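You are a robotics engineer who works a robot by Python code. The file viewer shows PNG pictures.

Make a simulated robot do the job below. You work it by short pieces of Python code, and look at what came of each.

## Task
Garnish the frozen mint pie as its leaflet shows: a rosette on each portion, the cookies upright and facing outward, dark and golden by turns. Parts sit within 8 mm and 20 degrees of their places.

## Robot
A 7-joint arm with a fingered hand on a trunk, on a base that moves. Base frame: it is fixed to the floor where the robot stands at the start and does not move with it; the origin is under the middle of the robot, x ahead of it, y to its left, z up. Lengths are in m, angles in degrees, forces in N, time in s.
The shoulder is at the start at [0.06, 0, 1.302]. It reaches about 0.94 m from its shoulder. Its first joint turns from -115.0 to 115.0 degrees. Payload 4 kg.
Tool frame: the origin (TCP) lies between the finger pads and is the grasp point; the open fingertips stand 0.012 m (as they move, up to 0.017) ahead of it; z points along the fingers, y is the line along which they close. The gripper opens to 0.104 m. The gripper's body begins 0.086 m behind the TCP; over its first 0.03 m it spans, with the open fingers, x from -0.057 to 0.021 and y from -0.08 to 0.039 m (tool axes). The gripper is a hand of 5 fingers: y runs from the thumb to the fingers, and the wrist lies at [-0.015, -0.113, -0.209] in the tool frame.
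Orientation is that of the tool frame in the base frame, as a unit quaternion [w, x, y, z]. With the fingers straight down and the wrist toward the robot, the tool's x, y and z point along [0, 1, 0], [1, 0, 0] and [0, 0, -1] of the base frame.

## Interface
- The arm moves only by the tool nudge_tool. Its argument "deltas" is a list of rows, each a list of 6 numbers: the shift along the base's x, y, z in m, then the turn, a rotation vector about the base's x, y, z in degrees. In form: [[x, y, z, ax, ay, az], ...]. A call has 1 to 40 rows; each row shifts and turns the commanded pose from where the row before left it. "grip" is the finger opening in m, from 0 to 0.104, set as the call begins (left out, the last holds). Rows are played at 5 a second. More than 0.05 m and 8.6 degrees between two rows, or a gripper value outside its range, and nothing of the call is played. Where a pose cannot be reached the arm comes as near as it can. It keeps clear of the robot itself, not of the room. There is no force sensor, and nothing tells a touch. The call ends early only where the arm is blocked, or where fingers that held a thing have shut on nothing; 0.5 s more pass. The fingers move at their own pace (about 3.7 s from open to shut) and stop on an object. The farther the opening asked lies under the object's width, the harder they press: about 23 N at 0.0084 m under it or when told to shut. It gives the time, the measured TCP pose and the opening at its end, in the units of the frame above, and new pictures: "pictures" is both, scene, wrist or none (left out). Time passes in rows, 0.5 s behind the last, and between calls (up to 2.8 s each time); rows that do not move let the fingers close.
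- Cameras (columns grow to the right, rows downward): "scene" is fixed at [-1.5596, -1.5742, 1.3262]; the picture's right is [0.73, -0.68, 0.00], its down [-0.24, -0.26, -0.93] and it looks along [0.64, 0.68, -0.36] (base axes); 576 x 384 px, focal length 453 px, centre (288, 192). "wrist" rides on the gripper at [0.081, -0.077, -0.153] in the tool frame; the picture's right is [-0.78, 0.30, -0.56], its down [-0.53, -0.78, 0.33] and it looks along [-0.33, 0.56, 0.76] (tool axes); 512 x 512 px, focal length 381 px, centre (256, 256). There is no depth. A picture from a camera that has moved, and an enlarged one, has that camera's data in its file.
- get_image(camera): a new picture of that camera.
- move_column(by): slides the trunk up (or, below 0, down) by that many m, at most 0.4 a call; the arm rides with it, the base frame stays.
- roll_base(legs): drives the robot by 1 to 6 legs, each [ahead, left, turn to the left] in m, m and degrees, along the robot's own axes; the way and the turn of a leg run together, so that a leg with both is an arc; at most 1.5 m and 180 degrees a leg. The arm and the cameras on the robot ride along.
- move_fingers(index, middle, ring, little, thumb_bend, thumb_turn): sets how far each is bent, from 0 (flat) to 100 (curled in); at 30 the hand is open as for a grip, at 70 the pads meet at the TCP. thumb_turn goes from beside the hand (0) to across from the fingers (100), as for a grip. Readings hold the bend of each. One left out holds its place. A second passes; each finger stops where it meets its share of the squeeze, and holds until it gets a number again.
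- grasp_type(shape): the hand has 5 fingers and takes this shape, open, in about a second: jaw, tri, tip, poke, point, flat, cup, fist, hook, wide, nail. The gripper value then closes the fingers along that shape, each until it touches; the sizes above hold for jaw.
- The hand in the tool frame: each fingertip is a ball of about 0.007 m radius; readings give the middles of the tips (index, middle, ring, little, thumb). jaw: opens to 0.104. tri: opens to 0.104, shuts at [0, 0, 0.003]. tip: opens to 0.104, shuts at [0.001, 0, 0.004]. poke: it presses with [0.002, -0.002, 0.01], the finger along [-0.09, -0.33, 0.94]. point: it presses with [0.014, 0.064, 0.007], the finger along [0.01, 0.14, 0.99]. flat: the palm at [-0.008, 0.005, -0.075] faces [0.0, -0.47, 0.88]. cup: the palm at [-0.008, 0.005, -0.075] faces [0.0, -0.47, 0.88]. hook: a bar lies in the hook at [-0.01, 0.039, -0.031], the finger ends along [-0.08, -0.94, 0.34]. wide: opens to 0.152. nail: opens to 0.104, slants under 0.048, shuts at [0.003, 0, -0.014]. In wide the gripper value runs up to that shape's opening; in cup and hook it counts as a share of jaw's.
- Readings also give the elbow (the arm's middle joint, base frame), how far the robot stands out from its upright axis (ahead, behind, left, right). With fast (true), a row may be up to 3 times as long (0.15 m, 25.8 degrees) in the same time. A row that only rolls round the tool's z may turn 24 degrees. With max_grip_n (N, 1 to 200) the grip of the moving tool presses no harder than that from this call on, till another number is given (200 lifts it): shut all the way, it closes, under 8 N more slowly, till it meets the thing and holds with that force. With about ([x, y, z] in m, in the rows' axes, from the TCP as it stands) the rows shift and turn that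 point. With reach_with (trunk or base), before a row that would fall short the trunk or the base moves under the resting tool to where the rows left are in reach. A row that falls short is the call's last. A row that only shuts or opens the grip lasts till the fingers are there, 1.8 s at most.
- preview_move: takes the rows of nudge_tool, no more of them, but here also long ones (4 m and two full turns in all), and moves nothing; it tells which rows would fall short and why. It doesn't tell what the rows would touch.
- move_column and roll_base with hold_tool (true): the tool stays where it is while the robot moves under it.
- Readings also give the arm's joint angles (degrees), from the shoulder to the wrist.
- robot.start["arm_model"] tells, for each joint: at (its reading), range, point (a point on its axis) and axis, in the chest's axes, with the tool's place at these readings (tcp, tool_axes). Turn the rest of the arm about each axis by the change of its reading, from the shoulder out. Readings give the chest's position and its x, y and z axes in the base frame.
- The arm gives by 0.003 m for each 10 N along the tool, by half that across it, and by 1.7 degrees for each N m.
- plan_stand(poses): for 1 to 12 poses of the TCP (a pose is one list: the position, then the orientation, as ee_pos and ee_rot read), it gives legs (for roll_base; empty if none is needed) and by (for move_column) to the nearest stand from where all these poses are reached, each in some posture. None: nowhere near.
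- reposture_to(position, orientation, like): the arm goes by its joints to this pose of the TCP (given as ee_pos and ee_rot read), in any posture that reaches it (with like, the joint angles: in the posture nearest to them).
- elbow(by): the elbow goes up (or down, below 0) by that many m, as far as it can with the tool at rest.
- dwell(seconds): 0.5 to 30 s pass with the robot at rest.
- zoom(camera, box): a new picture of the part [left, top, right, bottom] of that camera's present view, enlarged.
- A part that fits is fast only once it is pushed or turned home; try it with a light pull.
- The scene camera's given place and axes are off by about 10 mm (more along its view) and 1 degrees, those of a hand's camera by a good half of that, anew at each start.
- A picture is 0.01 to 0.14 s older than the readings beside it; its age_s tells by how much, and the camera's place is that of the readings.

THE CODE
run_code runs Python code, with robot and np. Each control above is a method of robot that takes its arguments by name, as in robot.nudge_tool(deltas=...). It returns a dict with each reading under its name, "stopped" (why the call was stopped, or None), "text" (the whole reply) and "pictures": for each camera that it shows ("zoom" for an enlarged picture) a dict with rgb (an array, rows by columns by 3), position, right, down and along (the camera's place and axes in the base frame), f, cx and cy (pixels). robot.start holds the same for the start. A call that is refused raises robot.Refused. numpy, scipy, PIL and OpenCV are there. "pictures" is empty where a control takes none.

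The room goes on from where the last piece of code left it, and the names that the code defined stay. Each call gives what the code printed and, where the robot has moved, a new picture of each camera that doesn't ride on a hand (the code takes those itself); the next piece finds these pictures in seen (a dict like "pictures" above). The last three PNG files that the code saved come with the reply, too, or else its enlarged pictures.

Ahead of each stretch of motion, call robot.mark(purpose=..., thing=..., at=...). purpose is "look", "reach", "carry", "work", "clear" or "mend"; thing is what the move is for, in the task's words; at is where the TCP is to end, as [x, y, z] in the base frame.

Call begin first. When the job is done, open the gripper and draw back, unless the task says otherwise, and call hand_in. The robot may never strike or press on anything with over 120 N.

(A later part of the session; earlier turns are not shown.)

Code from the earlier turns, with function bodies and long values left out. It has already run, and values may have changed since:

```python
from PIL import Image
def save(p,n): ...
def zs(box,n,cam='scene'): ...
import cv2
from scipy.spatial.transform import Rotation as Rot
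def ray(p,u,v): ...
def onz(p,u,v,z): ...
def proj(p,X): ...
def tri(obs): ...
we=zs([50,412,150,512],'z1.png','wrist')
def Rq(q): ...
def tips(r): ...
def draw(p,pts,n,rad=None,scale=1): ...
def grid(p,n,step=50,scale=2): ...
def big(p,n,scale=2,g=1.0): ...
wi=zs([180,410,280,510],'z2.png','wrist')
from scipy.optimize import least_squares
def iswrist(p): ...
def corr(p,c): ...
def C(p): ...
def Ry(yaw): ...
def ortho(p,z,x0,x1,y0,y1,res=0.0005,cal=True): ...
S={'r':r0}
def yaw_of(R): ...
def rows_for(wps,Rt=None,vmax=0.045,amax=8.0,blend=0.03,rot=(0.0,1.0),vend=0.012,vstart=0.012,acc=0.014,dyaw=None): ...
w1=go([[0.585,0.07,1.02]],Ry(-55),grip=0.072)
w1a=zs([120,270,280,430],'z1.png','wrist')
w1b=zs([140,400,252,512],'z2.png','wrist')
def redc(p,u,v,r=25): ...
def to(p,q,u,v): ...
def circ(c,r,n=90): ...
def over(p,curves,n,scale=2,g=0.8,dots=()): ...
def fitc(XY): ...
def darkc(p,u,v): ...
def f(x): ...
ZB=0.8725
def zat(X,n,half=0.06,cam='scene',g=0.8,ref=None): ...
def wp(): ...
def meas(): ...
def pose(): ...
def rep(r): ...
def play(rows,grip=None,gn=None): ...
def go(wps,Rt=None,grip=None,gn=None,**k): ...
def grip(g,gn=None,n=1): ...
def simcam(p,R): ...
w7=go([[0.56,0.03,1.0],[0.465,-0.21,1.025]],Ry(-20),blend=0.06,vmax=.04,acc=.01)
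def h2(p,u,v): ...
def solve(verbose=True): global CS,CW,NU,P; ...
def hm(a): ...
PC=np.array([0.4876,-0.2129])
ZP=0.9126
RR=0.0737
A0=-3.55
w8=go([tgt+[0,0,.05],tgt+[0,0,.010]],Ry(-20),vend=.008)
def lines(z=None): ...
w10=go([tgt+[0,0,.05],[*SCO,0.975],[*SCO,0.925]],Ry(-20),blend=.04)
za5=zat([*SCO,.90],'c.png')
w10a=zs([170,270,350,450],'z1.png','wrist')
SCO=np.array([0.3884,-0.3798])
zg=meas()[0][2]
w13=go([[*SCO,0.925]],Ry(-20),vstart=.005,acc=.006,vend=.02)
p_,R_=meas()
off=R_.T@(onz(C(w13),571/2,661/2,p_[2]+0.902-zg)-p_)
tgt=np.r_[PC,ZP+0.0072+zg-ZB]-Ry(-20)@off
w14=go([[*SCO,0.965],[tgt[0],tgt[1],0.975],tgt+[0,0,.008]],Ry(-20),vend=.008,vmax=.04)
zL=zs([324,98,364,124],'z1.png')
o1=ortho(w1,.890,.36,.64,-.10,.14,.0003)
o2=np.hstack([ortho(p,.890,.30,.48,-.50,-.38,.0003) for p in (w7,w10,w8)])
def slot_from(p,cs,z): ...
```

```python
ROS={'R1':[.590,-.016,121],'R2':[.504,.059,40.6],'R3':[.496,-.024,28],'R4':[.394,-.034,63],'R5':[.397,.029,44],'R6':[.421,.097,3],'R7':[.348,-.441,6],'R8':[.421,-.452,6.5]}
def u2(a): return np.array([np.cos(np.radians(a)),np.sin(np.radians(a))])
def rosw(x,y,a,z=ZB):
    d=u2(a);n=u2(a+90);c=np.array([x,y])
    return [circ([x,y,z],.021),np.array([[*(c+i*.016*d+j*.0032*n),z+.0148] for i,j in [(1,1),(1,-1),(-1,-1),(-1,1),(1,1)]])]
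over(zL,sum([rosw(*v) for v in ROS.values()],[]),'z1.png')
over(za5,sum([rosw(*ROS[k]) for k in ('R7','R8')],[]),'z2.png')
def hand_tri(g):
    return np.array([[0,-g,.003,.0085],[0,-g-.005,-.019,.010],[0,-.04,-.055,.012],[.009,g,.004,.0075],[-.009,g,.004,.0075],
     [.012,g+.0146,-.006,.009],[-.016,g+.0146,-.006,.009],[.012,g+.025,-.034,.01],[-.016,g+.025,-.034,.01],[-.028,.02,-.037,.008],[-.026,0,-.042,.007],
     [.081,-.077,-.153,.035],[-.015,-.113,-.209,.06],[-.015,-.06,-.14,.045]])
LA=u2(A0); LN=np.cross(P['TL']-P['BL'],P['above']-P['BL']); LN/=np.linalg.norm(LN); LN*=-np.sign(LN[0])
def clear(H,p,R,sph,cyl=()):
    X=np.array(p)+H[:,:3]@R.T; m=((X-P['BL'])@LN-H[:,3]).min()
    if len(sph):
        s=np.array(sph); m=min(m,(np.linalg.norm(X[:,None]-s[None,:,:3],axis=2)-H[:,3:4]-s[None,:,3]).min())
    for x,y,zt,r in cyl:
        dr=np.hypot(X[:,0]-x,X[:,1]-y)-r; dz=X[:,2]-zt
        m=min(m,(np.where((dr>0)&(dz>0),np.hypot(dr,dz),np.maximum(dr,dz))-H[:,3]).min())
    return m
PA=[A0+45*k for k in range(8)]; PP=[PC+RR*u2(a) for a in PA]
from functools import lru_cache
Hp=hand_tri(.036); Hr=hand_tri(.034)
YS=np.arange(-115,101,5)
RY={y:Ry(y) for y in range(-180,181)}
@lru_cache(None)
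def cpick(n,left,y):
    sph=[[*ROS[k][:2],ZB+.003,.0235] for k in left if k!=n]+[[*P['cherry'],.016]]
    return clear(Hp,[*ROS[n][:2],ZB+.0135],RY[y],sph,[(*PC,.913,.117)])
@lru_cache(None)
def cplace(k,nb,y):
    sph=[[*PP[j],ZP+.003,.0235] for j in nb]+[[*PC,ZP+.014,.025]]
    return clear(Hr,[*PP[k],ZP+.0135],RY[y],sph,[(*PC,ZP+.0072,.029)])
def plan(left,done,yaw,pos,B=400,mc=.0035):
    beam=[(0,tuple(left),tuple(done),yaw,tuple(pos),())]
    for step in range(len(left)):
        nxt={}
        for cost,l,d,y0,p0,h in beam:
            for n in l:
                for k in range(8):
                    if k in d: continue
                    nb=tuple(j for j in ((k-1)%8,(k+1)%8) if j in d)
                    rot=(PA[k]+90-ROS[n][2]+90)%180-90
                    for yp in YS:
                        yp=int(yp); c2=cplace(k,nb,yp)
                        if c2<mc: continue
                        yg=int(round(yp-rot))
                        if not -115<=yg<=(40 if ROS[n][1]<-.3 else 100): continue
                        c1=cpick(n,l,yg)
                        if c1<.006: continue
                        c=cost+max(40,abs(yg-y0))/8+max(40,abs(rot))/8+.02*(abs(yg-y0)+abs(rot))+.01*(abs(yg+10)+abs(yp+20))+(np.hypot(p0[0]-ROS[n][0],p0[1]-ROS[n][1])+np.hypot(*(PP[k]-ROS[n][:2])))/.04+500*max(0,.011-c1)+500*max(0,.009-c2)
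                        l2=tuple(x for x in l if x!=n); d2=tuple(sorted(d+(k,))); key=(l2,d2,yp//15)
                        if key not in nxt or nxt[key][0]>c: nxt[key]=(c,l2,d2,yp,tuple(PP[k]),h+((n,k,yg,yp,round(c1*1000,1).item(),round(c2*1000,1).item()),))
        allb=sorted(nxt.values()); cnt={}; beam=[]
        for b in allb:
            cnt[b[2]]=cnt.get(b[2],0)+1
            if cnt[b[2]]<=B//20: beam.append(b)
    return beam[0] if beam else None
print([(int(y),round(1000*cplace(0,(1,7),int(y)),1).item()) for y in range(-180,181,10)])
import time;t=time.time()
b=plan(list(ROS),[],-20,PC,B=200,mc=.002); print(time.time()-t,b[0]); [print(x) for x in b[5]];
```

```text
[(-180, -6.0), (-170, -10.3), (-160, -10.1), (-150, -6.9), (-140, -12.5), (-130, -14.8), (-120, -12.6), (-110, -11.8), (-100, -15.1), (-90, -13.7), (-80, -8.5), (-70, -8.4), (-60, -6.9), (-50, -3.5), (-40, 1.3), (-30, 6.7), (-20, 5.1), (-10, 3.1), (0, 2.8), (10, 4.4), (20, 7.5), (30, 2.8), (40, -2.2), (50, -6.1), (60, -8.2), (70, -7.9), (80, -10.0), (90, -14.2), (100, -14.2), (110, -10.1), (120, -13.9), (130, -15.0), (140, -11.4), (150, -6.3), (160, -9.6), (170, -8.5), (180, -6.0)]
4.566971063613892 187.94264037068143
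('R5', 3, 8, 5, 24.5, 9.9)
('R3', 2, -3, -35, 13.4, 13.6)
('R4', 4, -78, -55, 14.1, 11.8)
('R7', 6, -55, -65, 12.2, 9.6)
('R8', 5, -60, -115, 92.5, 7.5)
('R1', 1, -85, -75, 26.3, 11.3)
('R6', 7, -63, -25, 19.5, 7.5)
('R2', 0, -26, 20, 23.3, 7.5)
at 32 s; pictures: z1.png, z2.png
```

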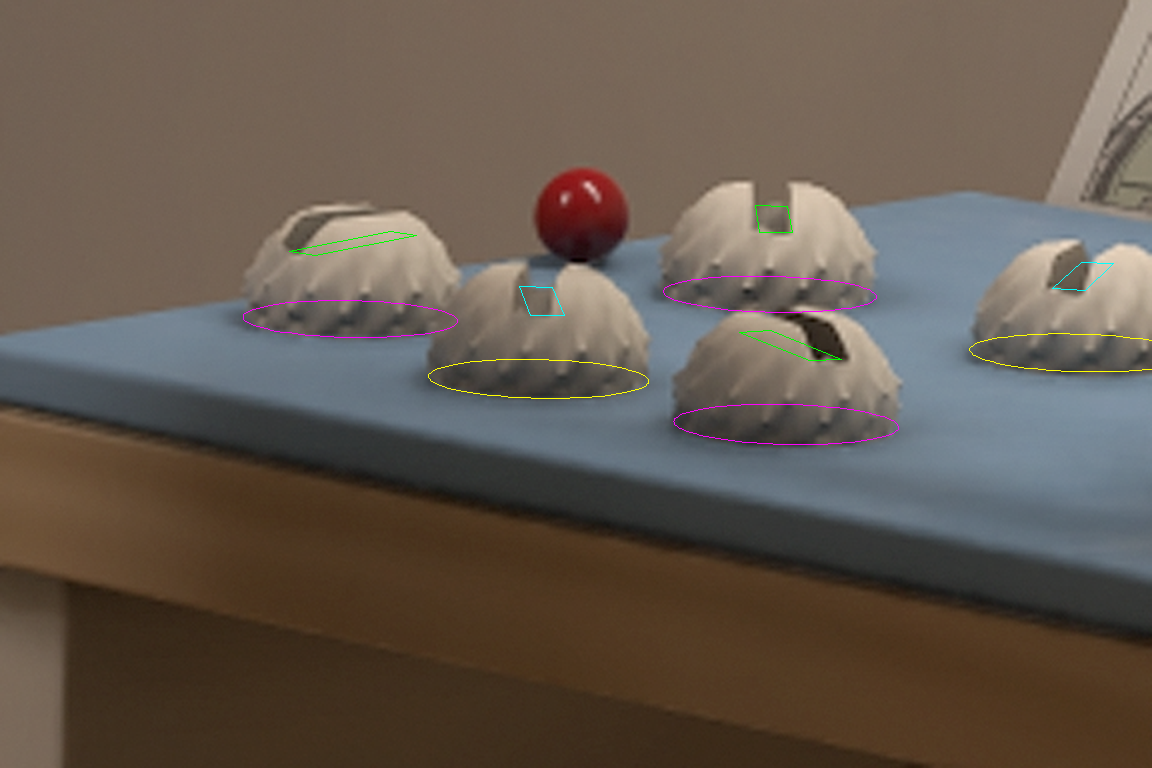

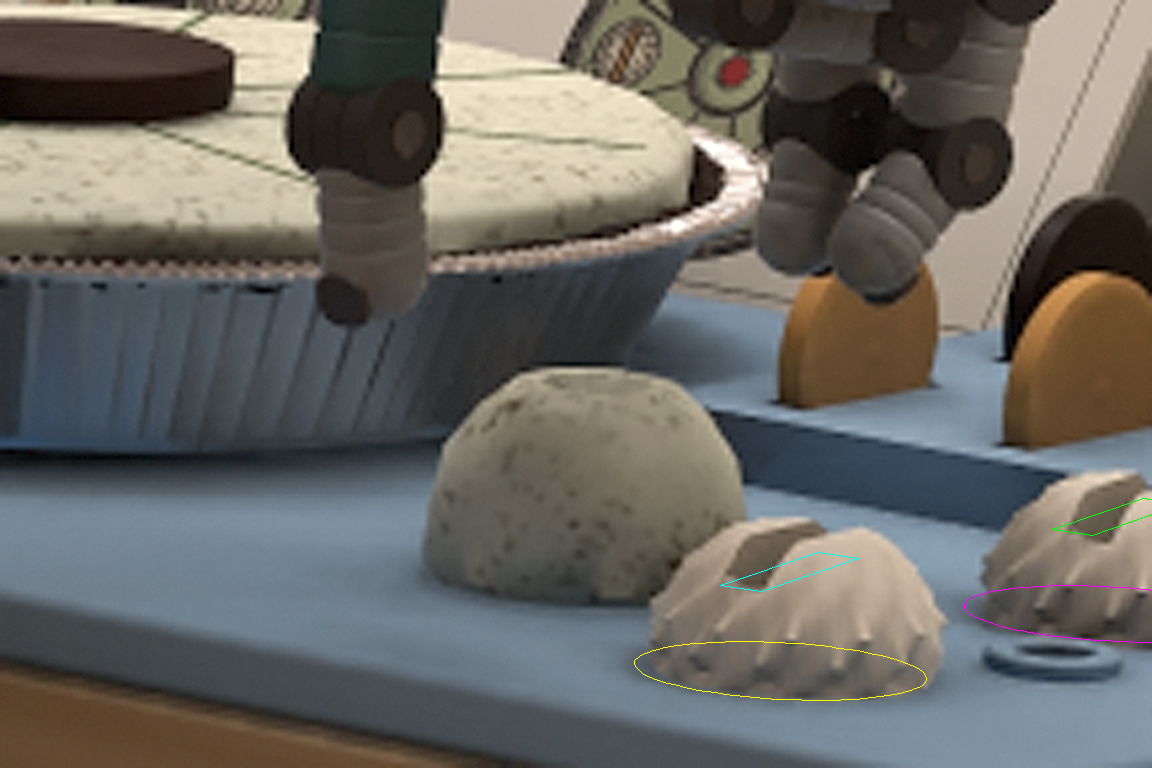

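```python
ROS['R5'][2]=42; ROS['R7'][:2]=[.349,-.443]; ROS['R8'][:2]=[.422,-.454]
PLAN=list(b[5])
def hover_ros(n,yg,zt=0.985):
    p=pose()[0]; x,y,a=ROS[n]
    robot.mark(purpose='reach',thing='rosette',at=[x,y,ZB+.0135])
    w=go([[p[0],p[1],zt],[x,y,zt-.015],[x,y,0.916]],Ry(yg),blend=.035,rot=(0.12,0.9))
    z=zat([x,y,ZB+.01],None,half=.04,cam='wrist',ref=w); over(z,rosw(x,y,a),'h.png',g=1)
    return w,z
wH,zH=hover_ros('R5',8,zt=.995)
big(wH,'a.png'); zz=zat([*PC,.93],None); over(zz,[circ([*PC,ZP+.0072],.0287),circ([*PC,ZP+.0072+.0295],.009)],'b.png')
```

```text
12 rows t 35.0 pos [0.3983 0.03   0.9147] err mm [ 1.3  1.  -1.3] yaw 8.0 z-axis [-0.0015  0.0013 -1.    ] w 0.059 stopped None
  tips [0.0088, 0.037, 0.0045] [-0.0074, 0.0363, 0.0038] [0.0004, -0.0366, 0.0033] joints [63.0, 95.2, 50.3, 131.4, -164.0, 58.3, 89.8]
at 35 s; pictures: scene, h.png, a.png, b.png
```

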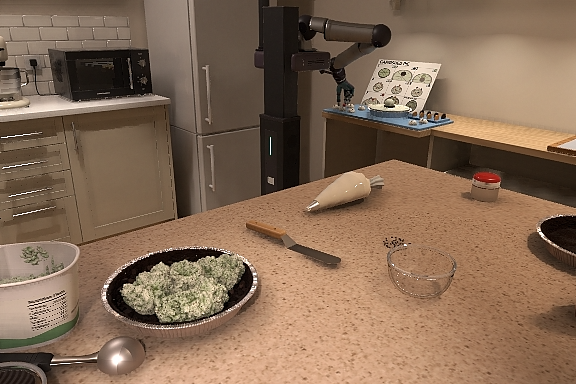

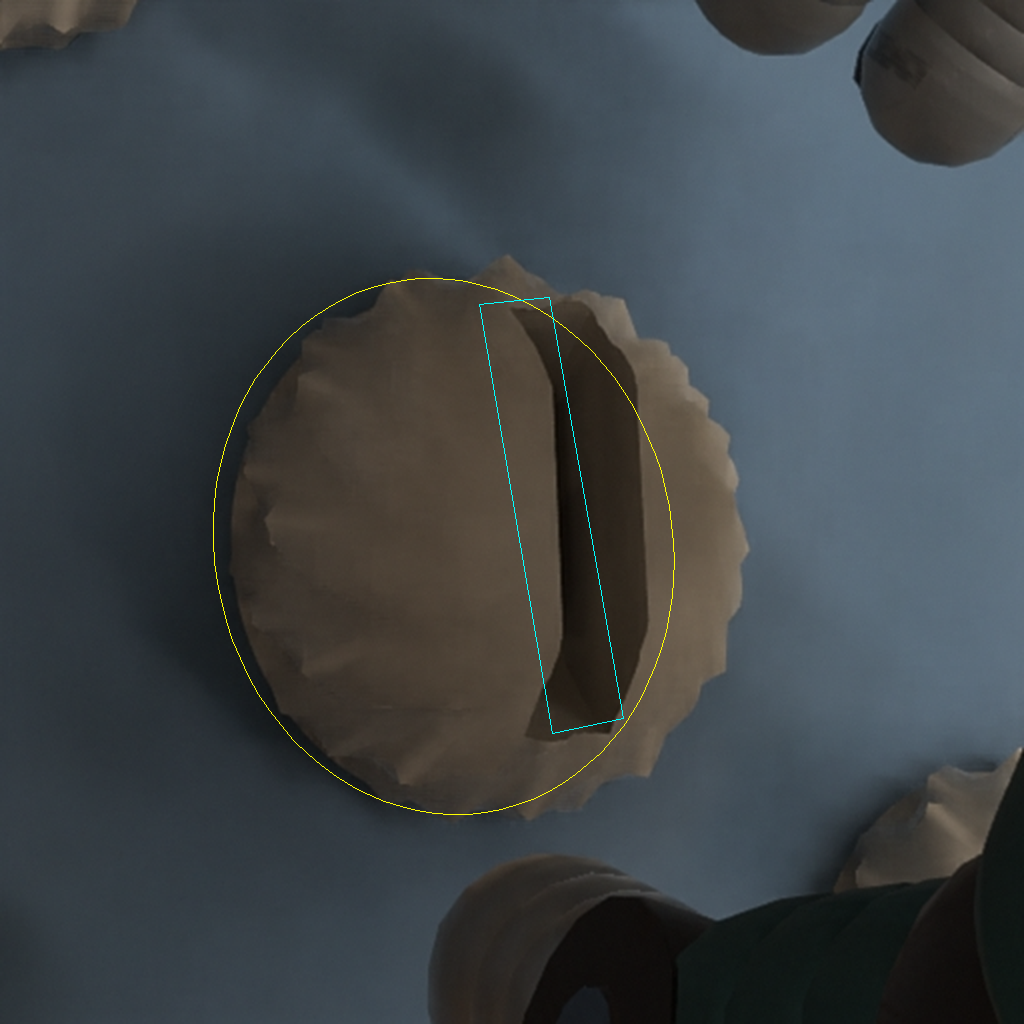

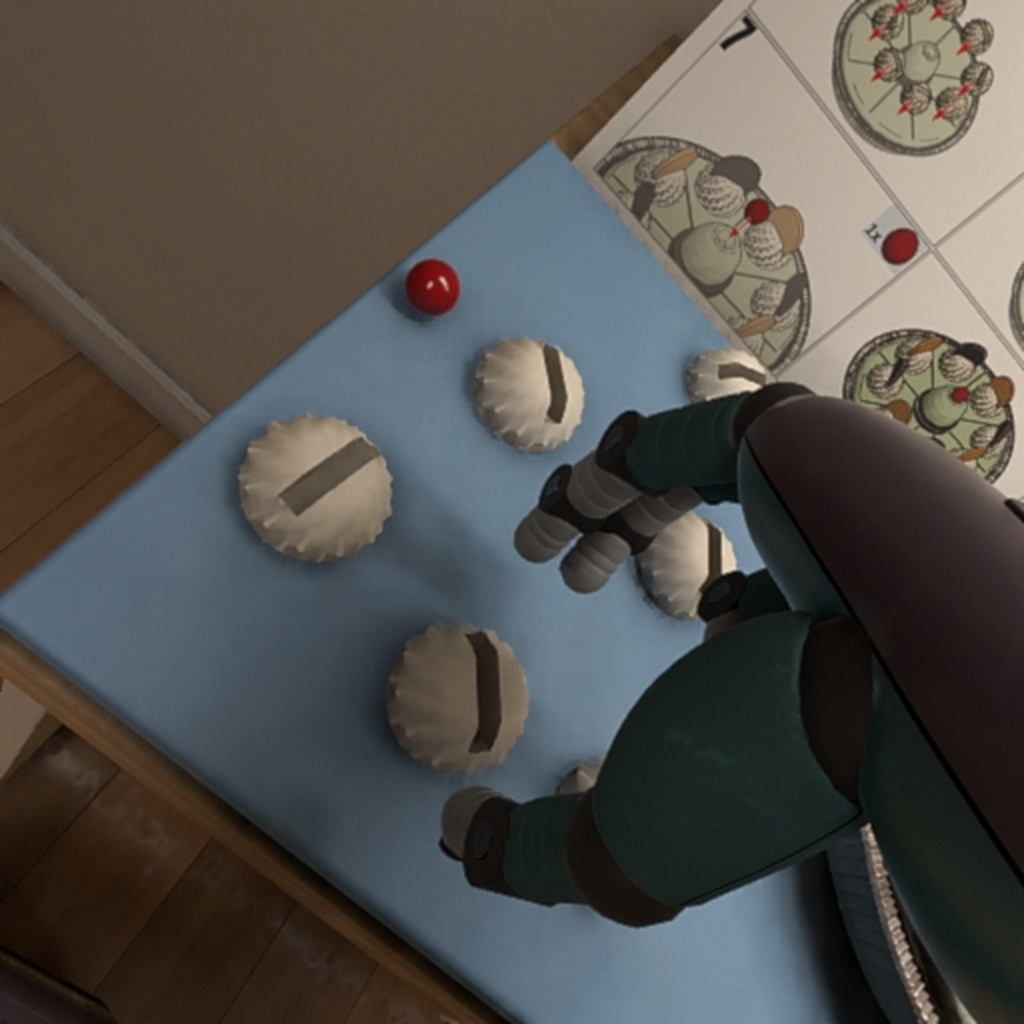

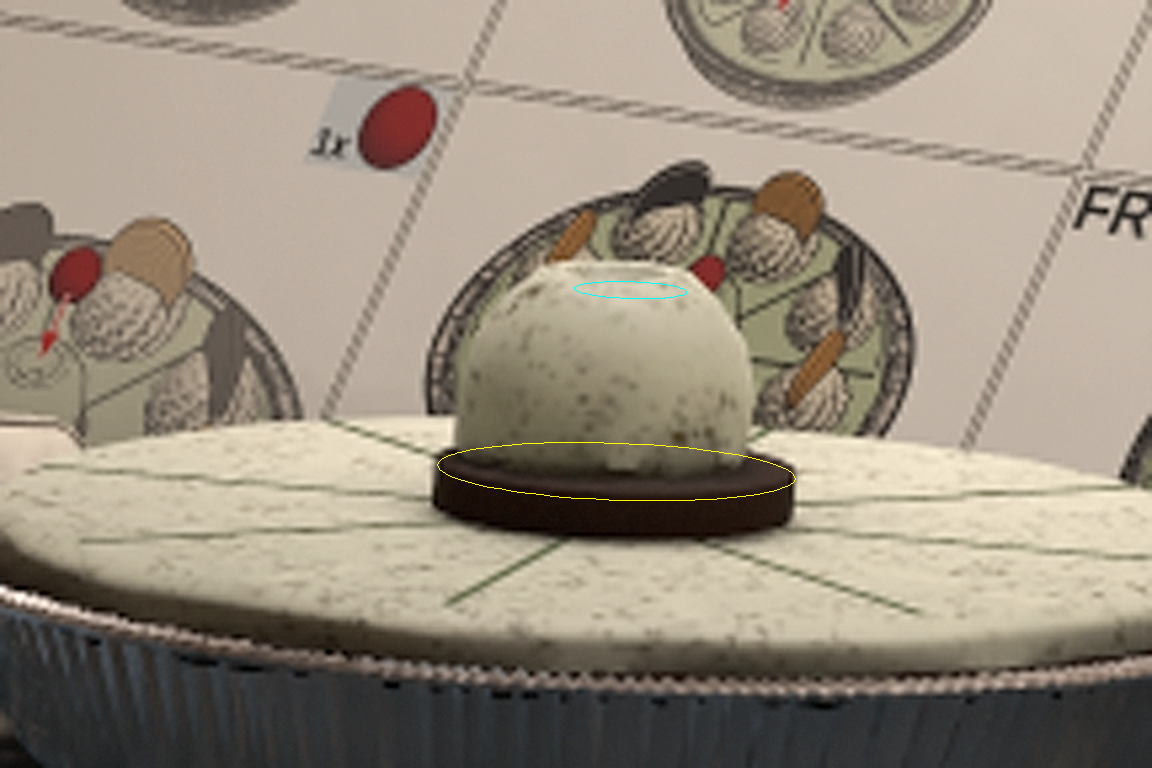

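```python
ZB=0.8715
def slot2(p,cs,z): 
    c,a,s=slot_from(p,np.array(cs)/2,z); print('slot',c,round(a,1),s); return [c[0],c[1],a]
ROS['R5']=slot2(zH,[(509,308),(575,302),(610,733),(525,738)],ZB+.015)
ROS['R6']=slot2(wH,[(279,495),(297,516),(378,455),(361,437)],ZB+.015)
slot2(wH,[(541,346),(554,346),(558,423),(544,421)],ZB+.015)
b=plan(list(ROS),[],8,ROS['R5'][:2],B=400,mc=.002); [print(x) for x in b[5]]
def prev(seq):
    p,R=pose(); y=yaw_of(R); rows=[]
    for X,yy in seq:
        rows.append([*map(float,np.array(X)-p),0,0,float(yy-y)]); p=np.array(X); y=yy
    print(robot.preview_move(deltas=rows)['text'][:600])
seq=[]
for n,k,yg,yp,_,_ in b[5]: seq+=[([*ROS[n][:2],.89],yg),([*PP[k],.93],yp)]
prev(seq[:15])
print(S['r']['text'])
```

```text
slot [0.3972 0.0282] 34.1 [0.0323 0.0068]
slot [0.4211 0.0953] 167.5 [0.0315 0.007 ]
slot [0.5064 0.057 ] 29.8 [0.0311 0.0059]
('R5', 3, -2, 5, 29.1, 9.9)
('R3', 2, 2, -30, 14.7, 11.3)
('R6', 1, -49, -85, 11.8, 9.9)
('R1', 0, -80, -115, 22.2, 8.4)
('R4', 4, -83, -60, 14.7, 15.4)
('R2', 7, -21, -20, 26.2, 9.6)
('R8', 6, -30, -40, 11.1, 9.2)
('R7', 5, -60, -115, 98.2, 7.5)
would fall short: row 1 (row 1: joint 5 at its end (1 is at the shoulder); short by 0.021 m and 7.0 degrees; another posture of the arm reaches the last pose; with reach_with the robot looks for a place from which the rows are in reach)
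fingertips at the last pose, as now bent (base frame): [[0.376, -0.47, 0.885], [0.361, -0.478, 0.885], [0.325, -0.449, 0.944], [0.315, -0.453, 0.951], [0.332, -0.41, 0.886]]
time: 35.0
ee_pos: [0.3983, 0.03, 0.9147]
ee_rot: [-0.001, 0.656, 0.755, 0.0]
width: 0.059
shape: tri
bend: [47.0, 47.0, 95.0, 96.0, 47.0, 99.0]
fingertips: [[0.0088, 0.037, 0.0045], [-0.0074, 0.0363, 0.0038], [-0.0256, -0.0069, -0.0552], [-0.0361, -0.0085, -0.0616], [0.0004, -0.0366, 0.0033]]
joint angles: [63.0, 95.2, 50.3, 131.4, -164.0, 58.3, 89.8]
elbow: [0.2163, -0.3099, 1.2722]
joints allow a turn about the tool's z of: [30.0, -330.0]
trunk travel left (down, up): [-0.882, 0.108]
robot x, y, heading: [-0.0009, -0.0016, -0.0]
stands out: [0.468, 0.276, 0.276, 0.386]
chest position: [0.0028, -0.0003, 1.3022]
chest axes: [[1.0, 0.0, -0.001], [0.0, 1.0, 0.0003], [0.001, -0.0003, 1.0]]
at 35 s; pictures: scene
```

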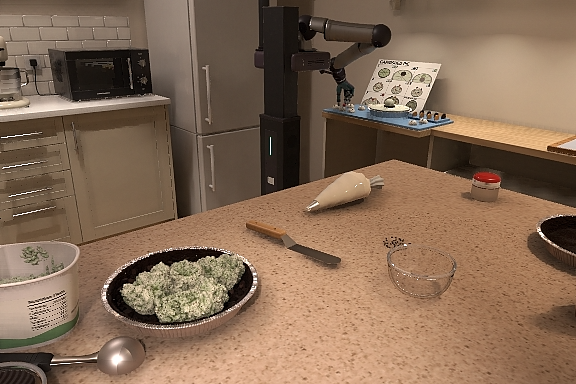

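```python
AM=robot.start['arm_model']; Q0=np.array(AM['at']); LIM=np.array(AM['range']); PT=np.array(AM['point']); AX=np.array(AM['axis']); AX/=np.linalg.norm(AX,axis=1)[:,None]
CH=np.array([0.002,0,1.302])
def fk(q):
    R=np.eye(3);t=np.zeros(3); J=[]
    for i in range(7):
        J.append((R@PT[i]+t+CH,R@AX[i]))
        Ri=cv2.Rodrigues(AX[i]*np.radians(q[i]-Q0[i]))[0]; t=t+R@(PT[i]-Ri@PT[i]); R=R@Ri
    return R@np.array(AM['tcp'])+t+CH,R@np.array(AM['tool_axes']).T,J
print(fk(S['r']['joint angles'])[:2])
def ik(X,Rt,q0,j3=None):
    def f(q):
        p,R,_=fk(q); r=[(p-X)*1000,np.degrees(Rot.from_matrix(R@Rt.T).as_rotvec())*3]
        r.append([(q[2]-(q0[2] if j3 is None else j3))*1]); return np.concatenate(r)
    s=least_squares(f,np.array(q0,float)); q=s.x.copy(); q=(q+180)%360-180
    return q,np.abs(s.fun).max()
def both(X,y,j3):
    az=-np.degrees(np.arctan2(X[1],X[0]-.06))
    q,e=ik(np.array(X),Ry(y),[az+j3,70,j3,100,0,-30,0],j3)
    q2=q.copy(); q2[4]+=180;q2[5]*=-1;q2[6]+=180; q2=(q2+180)%360-180
    A,B=(q,q2) if q[5]>0 else (q2,q)
    return np.round(A).astype(int).tolist(),np.round(B[4:]).astype(int).tolist(),round(float(e),1)
for X,y in [([.397,.028,.89],yy) for yy in (8,-2,-30,-60,-90)]+[([*PC,.93],yy) for yy in (40,-3,-48,-93,-138)]+[([.42,-.45,.89],yy) for yy in (0,-30,-60)]+[([.52,-.45,.9],-93)]:
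    print(X,y); 
    for j3 in (-25,0,25,50): print('    ',both(X,y,j3))
zR2=zat([*ROS['R2'][:2],.88],None,half=.04,cam='wrist',ref=wH); over(zR2,rosw(*ROS['R2']),'a.png')
zR6=zat([*ROS['R6'][:2],.88],None,half=.04,cam='wrist',ref=wH); over(zR6,rosw(*ROS['R6']),'b.png')
zR3=zat([*ROS['R3'][:2],.88],None,half=.04,cam='wrist',ref=wH); over(zR3,rosw(*ROS['R3']),'c.png')
```

```text
(array([0.3975, 0.0303, 0.9158]), array([[-0.1409,  0.99  ,  0.0015],
       [ 0.99  ,  0.1409,  0.0017],
       [ 0.0015,  0.0017, -1.    ]]))
[0.397, 0.028, 0.89] 8
     ([-30, 74, -25, 128, 168, 58, -147], [-12, -58, 33], 0.0)
     ([0, 68, 0, 128, 174, 53, 177], [-6, -53, -3], 0.0)
     ([31, 74, 25, 128, -177, 52, 139], [3, -52, -41], 0.0)
     ([68, 104, 50, 128, -167, 59, 81], [13, -59, -99], 0.0)
[0.397, 0.028, 0.89] -2
     ([-36, 75, -25, 129, 177, 53, -140], [-3, -53, 40], 0.0)
     ([-5, 68, 0, 129, -175, 54, -178], [5, -54, 2], 0.0)
     ([26, 75, 25, 129, -169, 58, 146], [11, -58, -34], 0.0)
     ([64, 105, 50, 129, -168, 68, 92], [12, -68, -88], 0.0)
[0.397, 0.028, 0.89] -30
     ([-47, 73, -25, 126, -159, 32, -127], [21, -32, 53], 0.0)
     ([-17, 67, 0, 126, -142, 47, -167], [38, -47, 13], 0.0)
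     ([12, 73, 25, 126, -141, 65, 166], [39, -65, -14], 0.0)
     ([46, 100, 50, 126, -155, 88, 129], [25, -88, -51], 0.0)
[0.397, 0.028, 0.89] -60
     ([-50, 71, -25, 119, -93, 13, -166], [87, -13, 14], 0.0)
     ([-24, 65, 0, 119, -101, 38, -173], [79, -38, 7], 0.0)
     ([2, 71, 25, 119, -110, 62, 178], [70, -62, -2], 0.0)
     ([29, 92, 50, 119, -127, 92, 161], [53, -92, -19], 0.0)
[0.397, 0.028, 0.89] -90
     ([-47, 70, -25, 109, -16, 25, 139], [164, -25, -41], 0.0)
     ([-24, 66, 0, 109, -60, 40, 172], [120, -40, -8], 0.0)
     ([0, 70, 25, 109, -82, 61, -179], [98, -61, 1], 0.0)
     ([22, 88, 50, 109, -102, 89, -180], [78, -89, 0], 0.0)
[np.float64(0.4876), np.float64(-0.2129), 0.93] 40
     ([21, 67, -25, 92, 88, 57, -145], [-92, -57, 35], 0.0)
     ([40, 64, 0, 92, 68, 40, -140], [-112, -40, 40], 0.0)
     ([59, 67, 25, 92, 33, 26, -120], [-147, -26, 60], 0.0)
     ([76, 80, 50, 92, -31, 25, -71], [149, -25, 109], 0.0)
[np.float64(0.4876), np.float64(-0.2129), 0.93] -3
     ([14, 64, -25, 107, 129, 41, -141], [-51, -41, 39], 0.0)
     ([35, 60, 0, 107, 134, 26, -164], [-46, -26, 16], 0.0)
     ([57, 64, 25, 107, 165, 16, 148], [-15, -16, -32], 0.0)
     ([77, 79, 50, 107, -139, 23, 70], [41, -23, -110], 0.0)
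[np.float64(0.4876), np.float64(-0.2129), 0.93] -48
     ([0, 63, -25, 110, -175, 20, -143], [5, -20, 37], 0.0)
     ([22, 59, 0, 110, -145, 27, 169], [35, -27, -11], 0.0)
     ([44, 63, 25, 110, -136, 40, 142], [44, -40, -38], 0.0)
     ([65, 79, 50, 110, -138, 58, 117], [42, -58, -63], 0.0)
[np.float64(0.4876), np.float64(-0.2129), 0.93] -93
     ([-7, 66, -25, 98, -40, 23, 127], [140, -23, -53], 0.0)
     ([13, 62, 0, 98, -73, 38, 147], [107, -38, -33], 0.0)
     ([33, 66, 25, 98, -92, 56, 150], [88, -56, -30], 0.0)
     ([51, 79, 50, 98, -110, 78, 145], [70, -78, -35], 0.0)
[np.float64(0.4876), np.float64(-0.2129), 0.93] -138
     ([-2, 72, -25, 78, -6, 56, 132], [174, -56, -48], 0.0)
     ([14, 68, 0, 78, -35, 61, 149], [145, -61, -31], 0.0)
     ([30, 72, 25, 78, -59, 73, 160], [121, -73, -20], 0.0)
     ([45, 82, 50, 78, -82, 89, 166], [98, -89, -14], 0.0)
[0.42, -0.45, 0.89] 0
     ([46, 78, -25, 73, 94, 50, -126], [-86, -50, 54], 0.0)
     ([62, 75, 0, 73, 70, 34, -123], [-110, -34, 57], 0.0)
     ([78, 78, 25, 73, 30, 22, -102], [-150, -22, 78], 0.0)
     ([91, 88, 50, 73, -35, 23, -57], [145, -23, 123], 0.0)
[0.42, -0.45, 0.89] -30
     ([40, 75, -25, 84, 120, 34, -123], [-60, -34, 57], 0.0)
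     ([58, 71, 0, 84, 117, 18, -142], [-63, -18, 38], 0.0)
     ([76, 75, 25, 84, 169, 5, 146], [-11, -5, -34], 0.0)
     ([92, 87, 50, 84, -117, 19, 49], [63, -19, -131], 0.0)
[0.42, -0.45, 0.89] -60
     ([32, 74, -25, 88, 152, 17, -123], [-28, -17, 57], 0.0)
     ([51, 70, 0, 88, -159, 15, 167], [21, -15, -13], 0.0)
     ([70, 74, 25, 88, -136, 26, 122], [44, -26, -58], 0.0)
     ([87, 87, 50, 88, -135, 41, 95], [45, -41, -85], 0.0)
[0.52, -0.45, 0.9] -93
     ([23, 80, -25, 64, -24, 24, 89], [156, -24, -91], 0.0)
     ([37, 77, 0, 64, -64, 34, 110], [116, -34, -70], 0.0)
     ([50, 80, 25, 64, -90, 47, 115], [90, -47, -65], 0.0)
     ([62, 89, 50, 64, -112, 62, 111], [68, -62, -69], 0.0)
at 35 s; pictures: a.png, b.png, c.png
```

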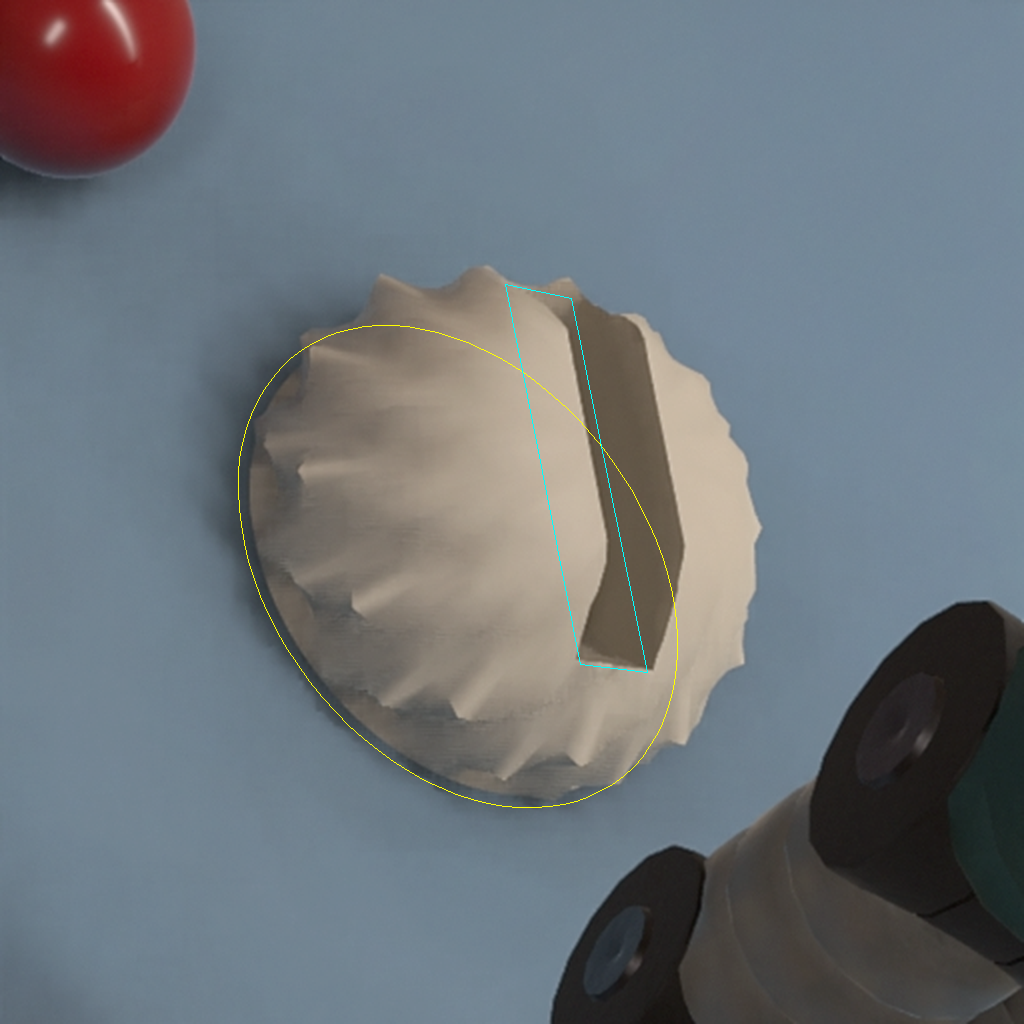

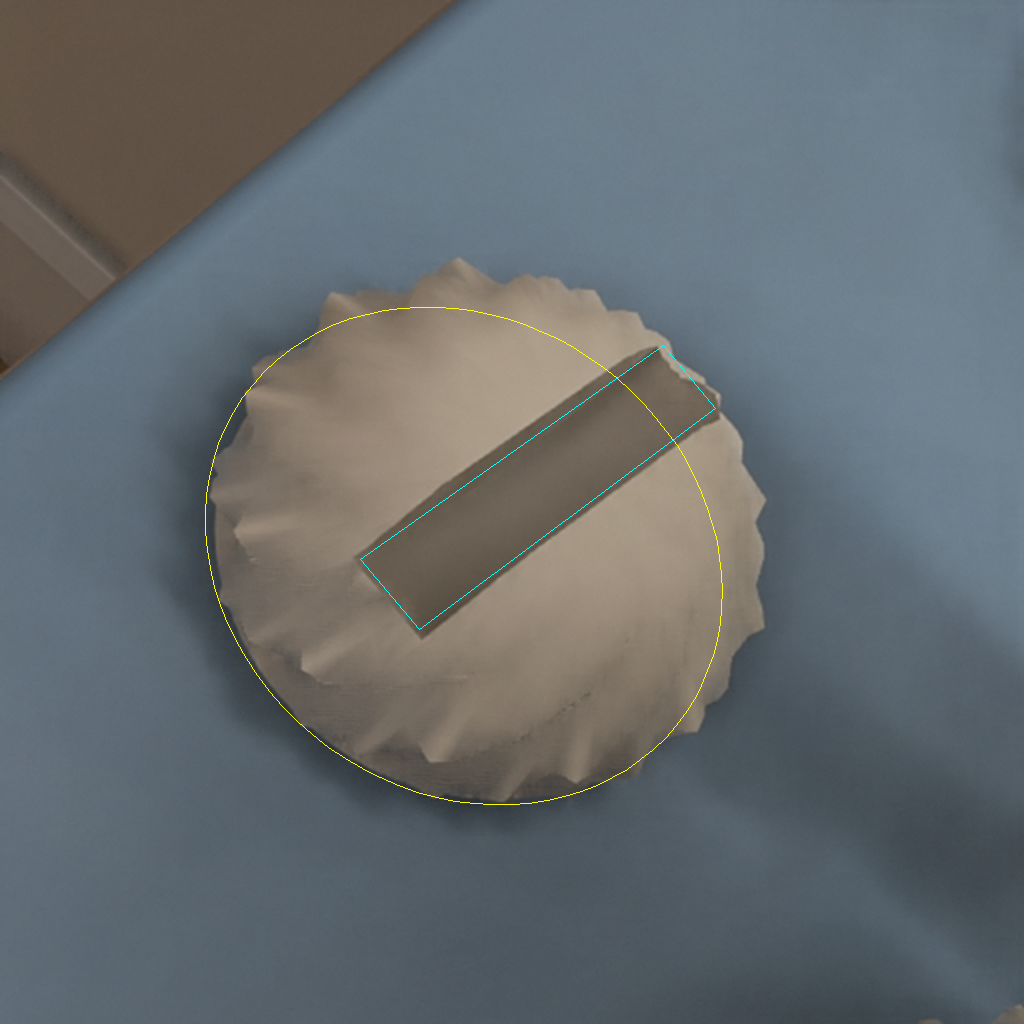

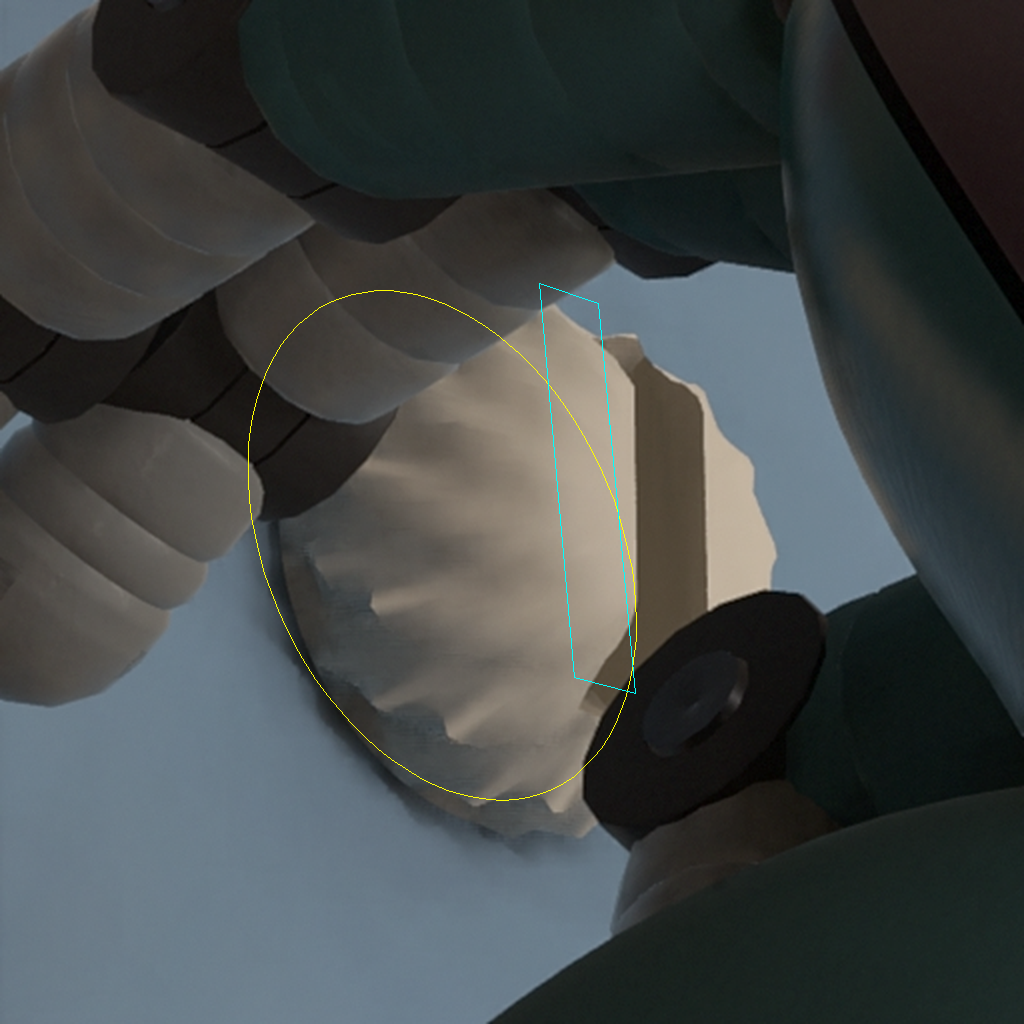

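```python
ROS['R3']=[.493,-.0265,22]
for yg in (8,12,16,20,25,30):
    rows=rows_for([[*ROS['R5'][:2],.885]],Ry(yg))
    print(yg,robot.preview_move(deltas=rows)['text'][:130].replace('\n',' '),round(cpick('R5',tuple(ROS),yg)*1000,1),[(k,round(1000*cplace(k,(),int(round(yg+(PA[k]+90-ROS['R5'][2]+90)%180-90))),1).item()) for k in range(8)])
left=[n for n in ROS if n!='R5']
for k,yp in ((3,15),(2,-25),(6,-25)):
    b=plan(left,[k],yp,(.4,-.9),B=400,mc=.002); print(k,b[0]); [print('  ',x) for x in b[5]]
```

```text
8 would fall short: row 2, 3 (row 2: joint 5 at its end (1 is at the shoulder); short by 0.011 m and 0.0 degrees; another posture of 24.5 [(0, 28.6), (1, 17.4), (2, 17.4), (3, 17.4), (4, 17.4), (5, 28.6), (6, 28.6), (7, 28.6)]
12 would fall short: row 2, 3 (row 2: the arm would meet the robot's body; short by 0.006 m and 1.0 degrees; another posture of the a 20.6 [(0, 31.0), (1, 20.7), (2, 20.7), (3, 20.7), (4, 20.7), (5, 31.0), (6, 31.0), (7, 31.0)]
16 every row is in reach fingertips at the last pose, as now bent (base frame): [[0.431, 0.048, 0.88], [0.436, 0.031, 0.88], [0.398,  17.2 [(0, 33.4), (1, 22.7), (2, 22.7), (3, 22.7), (4, 22.7), (5, 33.4), (6, 33.4), (7, 33.4)]
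20 every row is in reach fingertips at the last pose, as now bent (base frame): [[0.43, 0.05, 0.88], [0.435, 0.034, 0.88], [0.4, 0.00 13.8 [(0, 35.7), (1, 23.7), (2, 23.7), (3, 23.7), (4, 23.7), (5, 35.7), (6, 35.7), (7, 35.7)]
25 every row is in reach fingertips at the last pose, as now bent (base frame): [[0.428, 0.053, 0.88], [0.435, 0.037, 0.88], [0.402,  9.6 [(0, 38.5), (1, 25.2), (2, 25.2), (3, 25.2), (4, 25.2), (5, 38.5), (6, 38.5), (7, 38.5)]
30 every row is in reach fingertips at the last pose, as now bent (base frame): [[0.426, 0.055, 0.88], [0.434, 0.04, 0.88], [0.405, 0 5.6 [(0, 39.3), (1, 27.0), (2, 27.0), (3, 27.0), (4, 27.0), (5, 39.3), (6, 39.3), (7, 39.3)]
3 170.33852719943278
   ('R8', 7, -30, 5, 11.1, 22.8)
   ('R3', 2, -9, -35, 16.0, 13.6)
   ('R1', 1, -80, -70, 22.7, 8.4)
   ('R4', 4, -78, -55, 14.1, 11.8)
   ('R2', 0, -26, 20, 23.3, 7.5)
   ('R6', 5, 11, -25, 12.9, 9.6)
   ('R7', 6, -60, -70, 98.2, 7.5)
2 176.70910465035803
   ('R8', 6, -30, -40, 11.1, 22.8)
   ('R7', 5, -30, -85, 118.3, 9.2)
   ('R1', 1, -85, -75, 26.3, 11.3)
   ('R3', 7, -44, -25, 11.7, 7.5)
   ('R2', 0, -26, 20, 23.3, 7.5)
   ('R4', 4, 27, 50, 50.5, 9.9)
   ('R6', 3, 46, 100, 15.2, 4.0)
6 171.17026631244104
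   ('R8', 3, -30, 5, 11.1, 9.9)
   ('R3', 2, -9, -35, 16.0, 13.6)
   ('R6', 1, -49, -85, 11.8, 9.9)
   ('R1', 0, -80, -115, 22.2, 8.4)
   ('R4', 4, -83, -60, 14.7, 15.4)
   ('R2', 7, -26, -25, 23.3, 7.5)
   ('R7', 5, -60, -115, 98.2, 7.5)
at 35 s; pictures: scene
```

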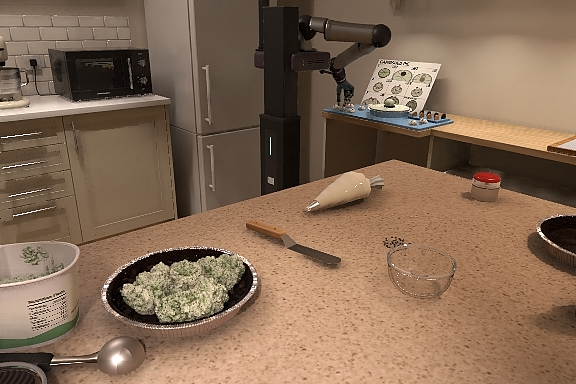

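```python
prev([([*ROS['R5'][:2],.885],20),([*ROS['R5'][:2],.96],20),([*PP[3],.96],27),([*PP[3],.926],27),([*PP[3],1.02],27)])
def pick_ros(n,yg):
    x,y,a=ROS[n]; Rt=Ry(yg); c=np.array([x,y,0])+Rt@[0,.001,0]
    zt=ZB+.0133
    go([c+[0,0,.905],c+[0,0,zt]],Rt,vend=.006,vmax=.012,rot=(0,.6))
    assert abs(meas()[0][2]-zt)<0.0025
    grip(0.0,8)
    S['zg']=meas()[0][2]
    assert 0.028<S['r']['width']<0.046
    robot.mark(purpose='carry',thing='rosette',at=[*PP[S['k']],ZP+.013])
    w=go([c+[0,0,.920]],Rt,vstart=.005,acc=.006,vend=.02)
    p=meas()[0]; z=zat(p,None,half=.04,cam='wrist',ref=w); over(z,rosw(x,y,a,ZB+p[2]-S['zg']),'h.png',g=.8); zat(p,'s.png',half=.05)
    return w,z
S['k']=3
wG,zG=pick_ros('R5',20)
```

```text
every row is in reach
fingertips at the last pose, as now bent (base frame): [[0.468, -0.132, 1.015], [0.476, -0.147, 1.015], [0.445, -0.182, 1.074], [0.449, -0.193, 1.081], [0.406, -0.173, 1.016]]
4 rows t 36.8 pos [0.3992 0.0302 0.8839] err mm [ 1.   1.7 -0.9] yaw 20.2 z-axis [-0.0005  0.0028 -1.    ] w 0.059 stopped None
  tips [0.0088, 0.037, 0.0045] [-0.0074, 0.0363, 0.0038] [0.0004, -0.0366, 0.0033] joints [69.9, 101.6, 49.5, 126.2, -163.8, 46.7, 69.7]
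1 rows t 38.9 pos [0.3987 0.0299 0.8836] err mm [ 0.5  1.4 -1.2] yaw 20.2 z-axis [-0.0021  0.0039 -1.    ] w 0.0351 stopped None
  tips [0.0092, 0.024, 0.004] [-0.0089, 0.0249, 0.0042] [0.0002, -0.027, 0.0035] joints [70.0, 101.7, 49.4, 126.2, -163.9, 46.6, 69.7]
4 rows t 40.3 pos [0.3993 0.0309 0.9187] err mm [ 1.1  2.4 -1.3] yaw 20.2 z-axis [-0.0021  0.0039 -1.    ] w 0.0352 stopped None
  tips [0.0086, 0.0233, 0.0038] [-0.0089, 0.0249, 0.0042] [0.0002, -0.027, 0.0035] joints [69.8, 96.9, 53.2, 130.2, -158.4, 47.9, 69.6]
at 40 s; pictures: scene, h.png, s.png
```

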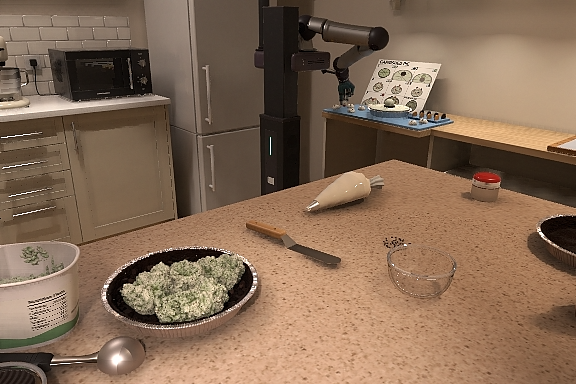

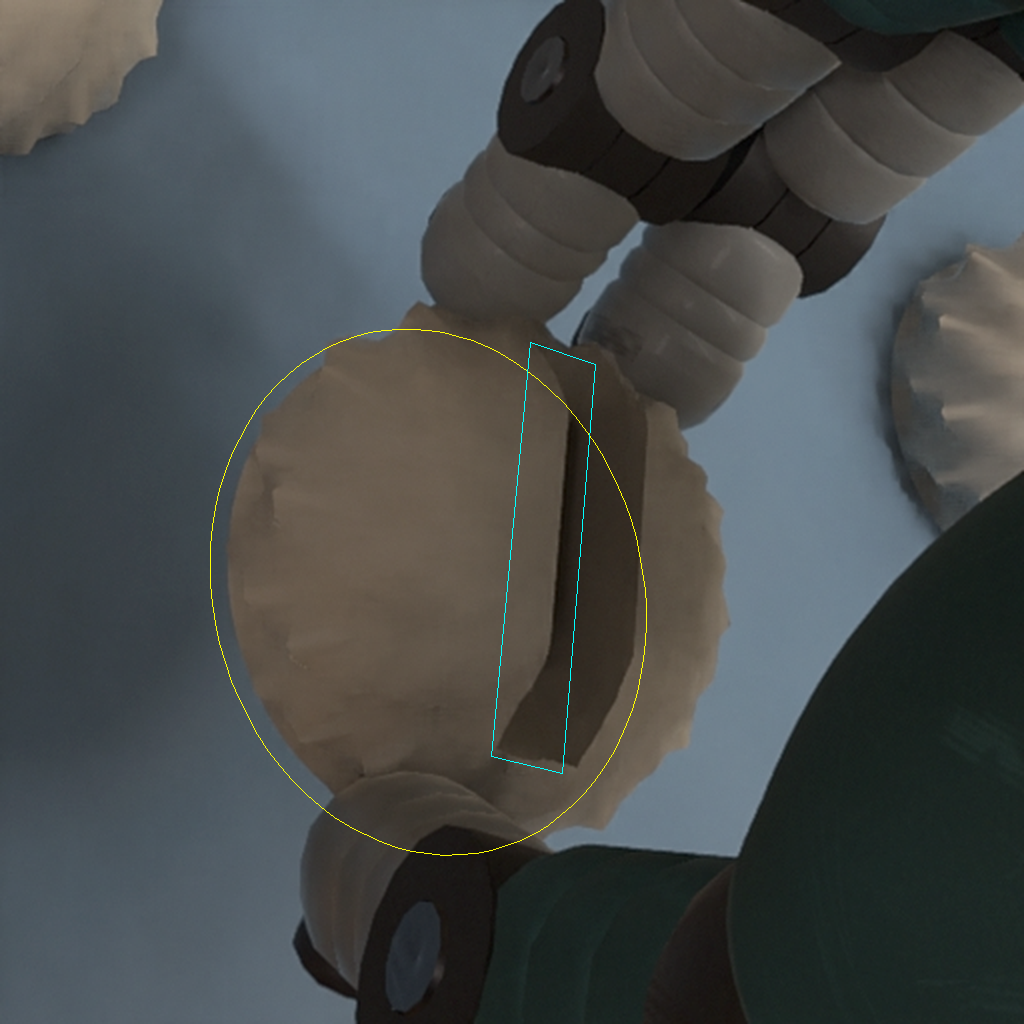

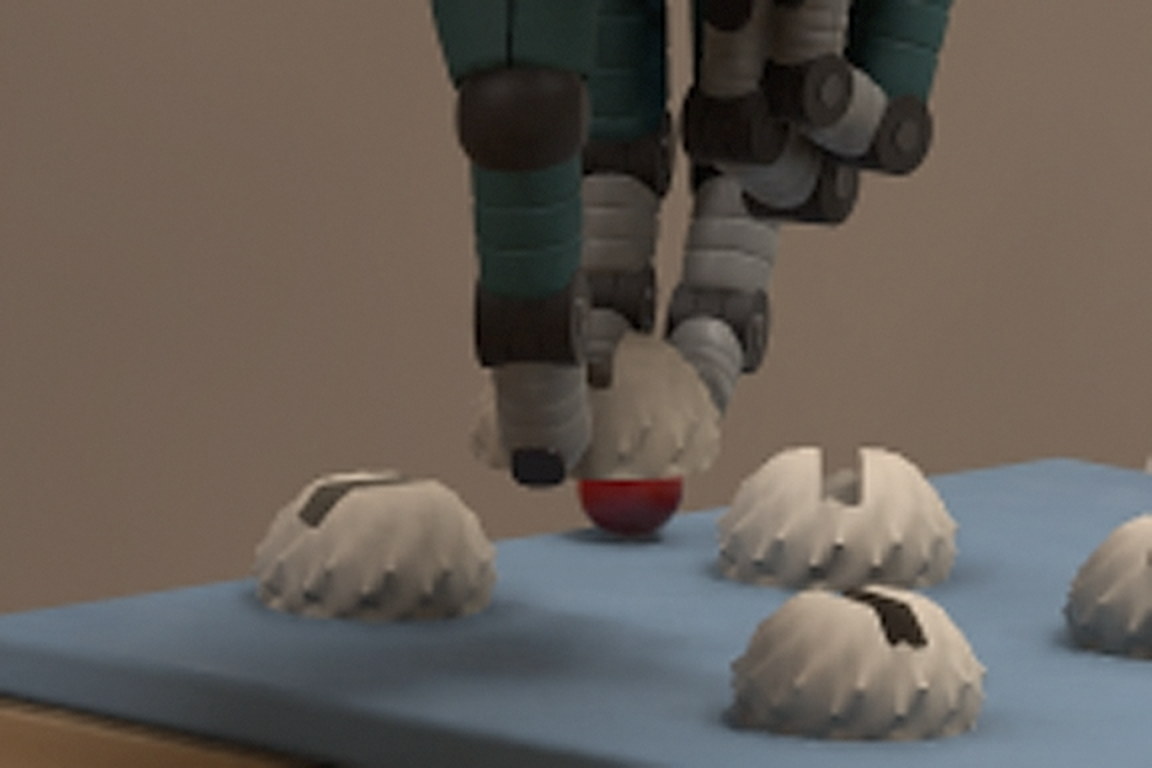

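```python
S['cmd']=(S['cmd'][0]+[.0007,.0008,-.0005],S['cmd'][1])
def inhand(x,y,a):
    p,R=meas(); o=R.T@np.array([x-p[0],y-p[1],0]); o[2]=0
    S['off']=o; S['da']=a-yaw_of(R); print('in hand',o,S['da'])
def carry_ros(k,yp0,zt=0.955,via=()):
    yp=yp0+((PA[k]+90-S['da']-yp0+90)%180-90); Rt=Ry(yp)
    t=np.r_[PP[k],ZP-.0005+S['zg']-ZB]-Rt@S['off']; S['t']=t; p=pose()[0]
    print('place yaw',yp,t)
    robot.mark(purpose='carry',thing='rosette',at=t.tolist())
    w=go([[p[0],p[1],zt],*via,[t[0],t[1],zt+.005],t+[0,0,.008]],Rt,vend=.008,vmax=.04,rot=(0.03,0.9))
    over(w,lines()+rosw(*PP[k],PA[k]+90,ZP-.0005+meas()[0][2]-t[2]),'a.png'); zat(t,'s.png',half=.06)
    return w
inhand(ROS['R5'][0]+.0006,ROS['R5'][1]-.0006,ROS['R5'][2])
wC=carry_ros(3,27)
```

```text
in hand [-0.0026 -0.0025  0.    ] 13.918612859837186
place yaw 27.531387140162792 [ 0.4398 -0.1542  0.9242]
10 rows t 42.7 pos [ 0.4388 -0.1547  0.9322] err mm [-1.  -0.5  0. ] yaw 27.3 z-axis [-0.0004 -0.0045 -1.    ] w 0.0352 stopped None
  tips [0.0086, 0.0233, 0.0038] [-0.0089, 0.0249, 0.0042] [0.0002, -0.027, 0.0035] joints [72.7, 69.9, 39.4, 111.7, -126.8, -0.2, 41.3]
at 43 s; pictures: scene, a.png, s.png
```

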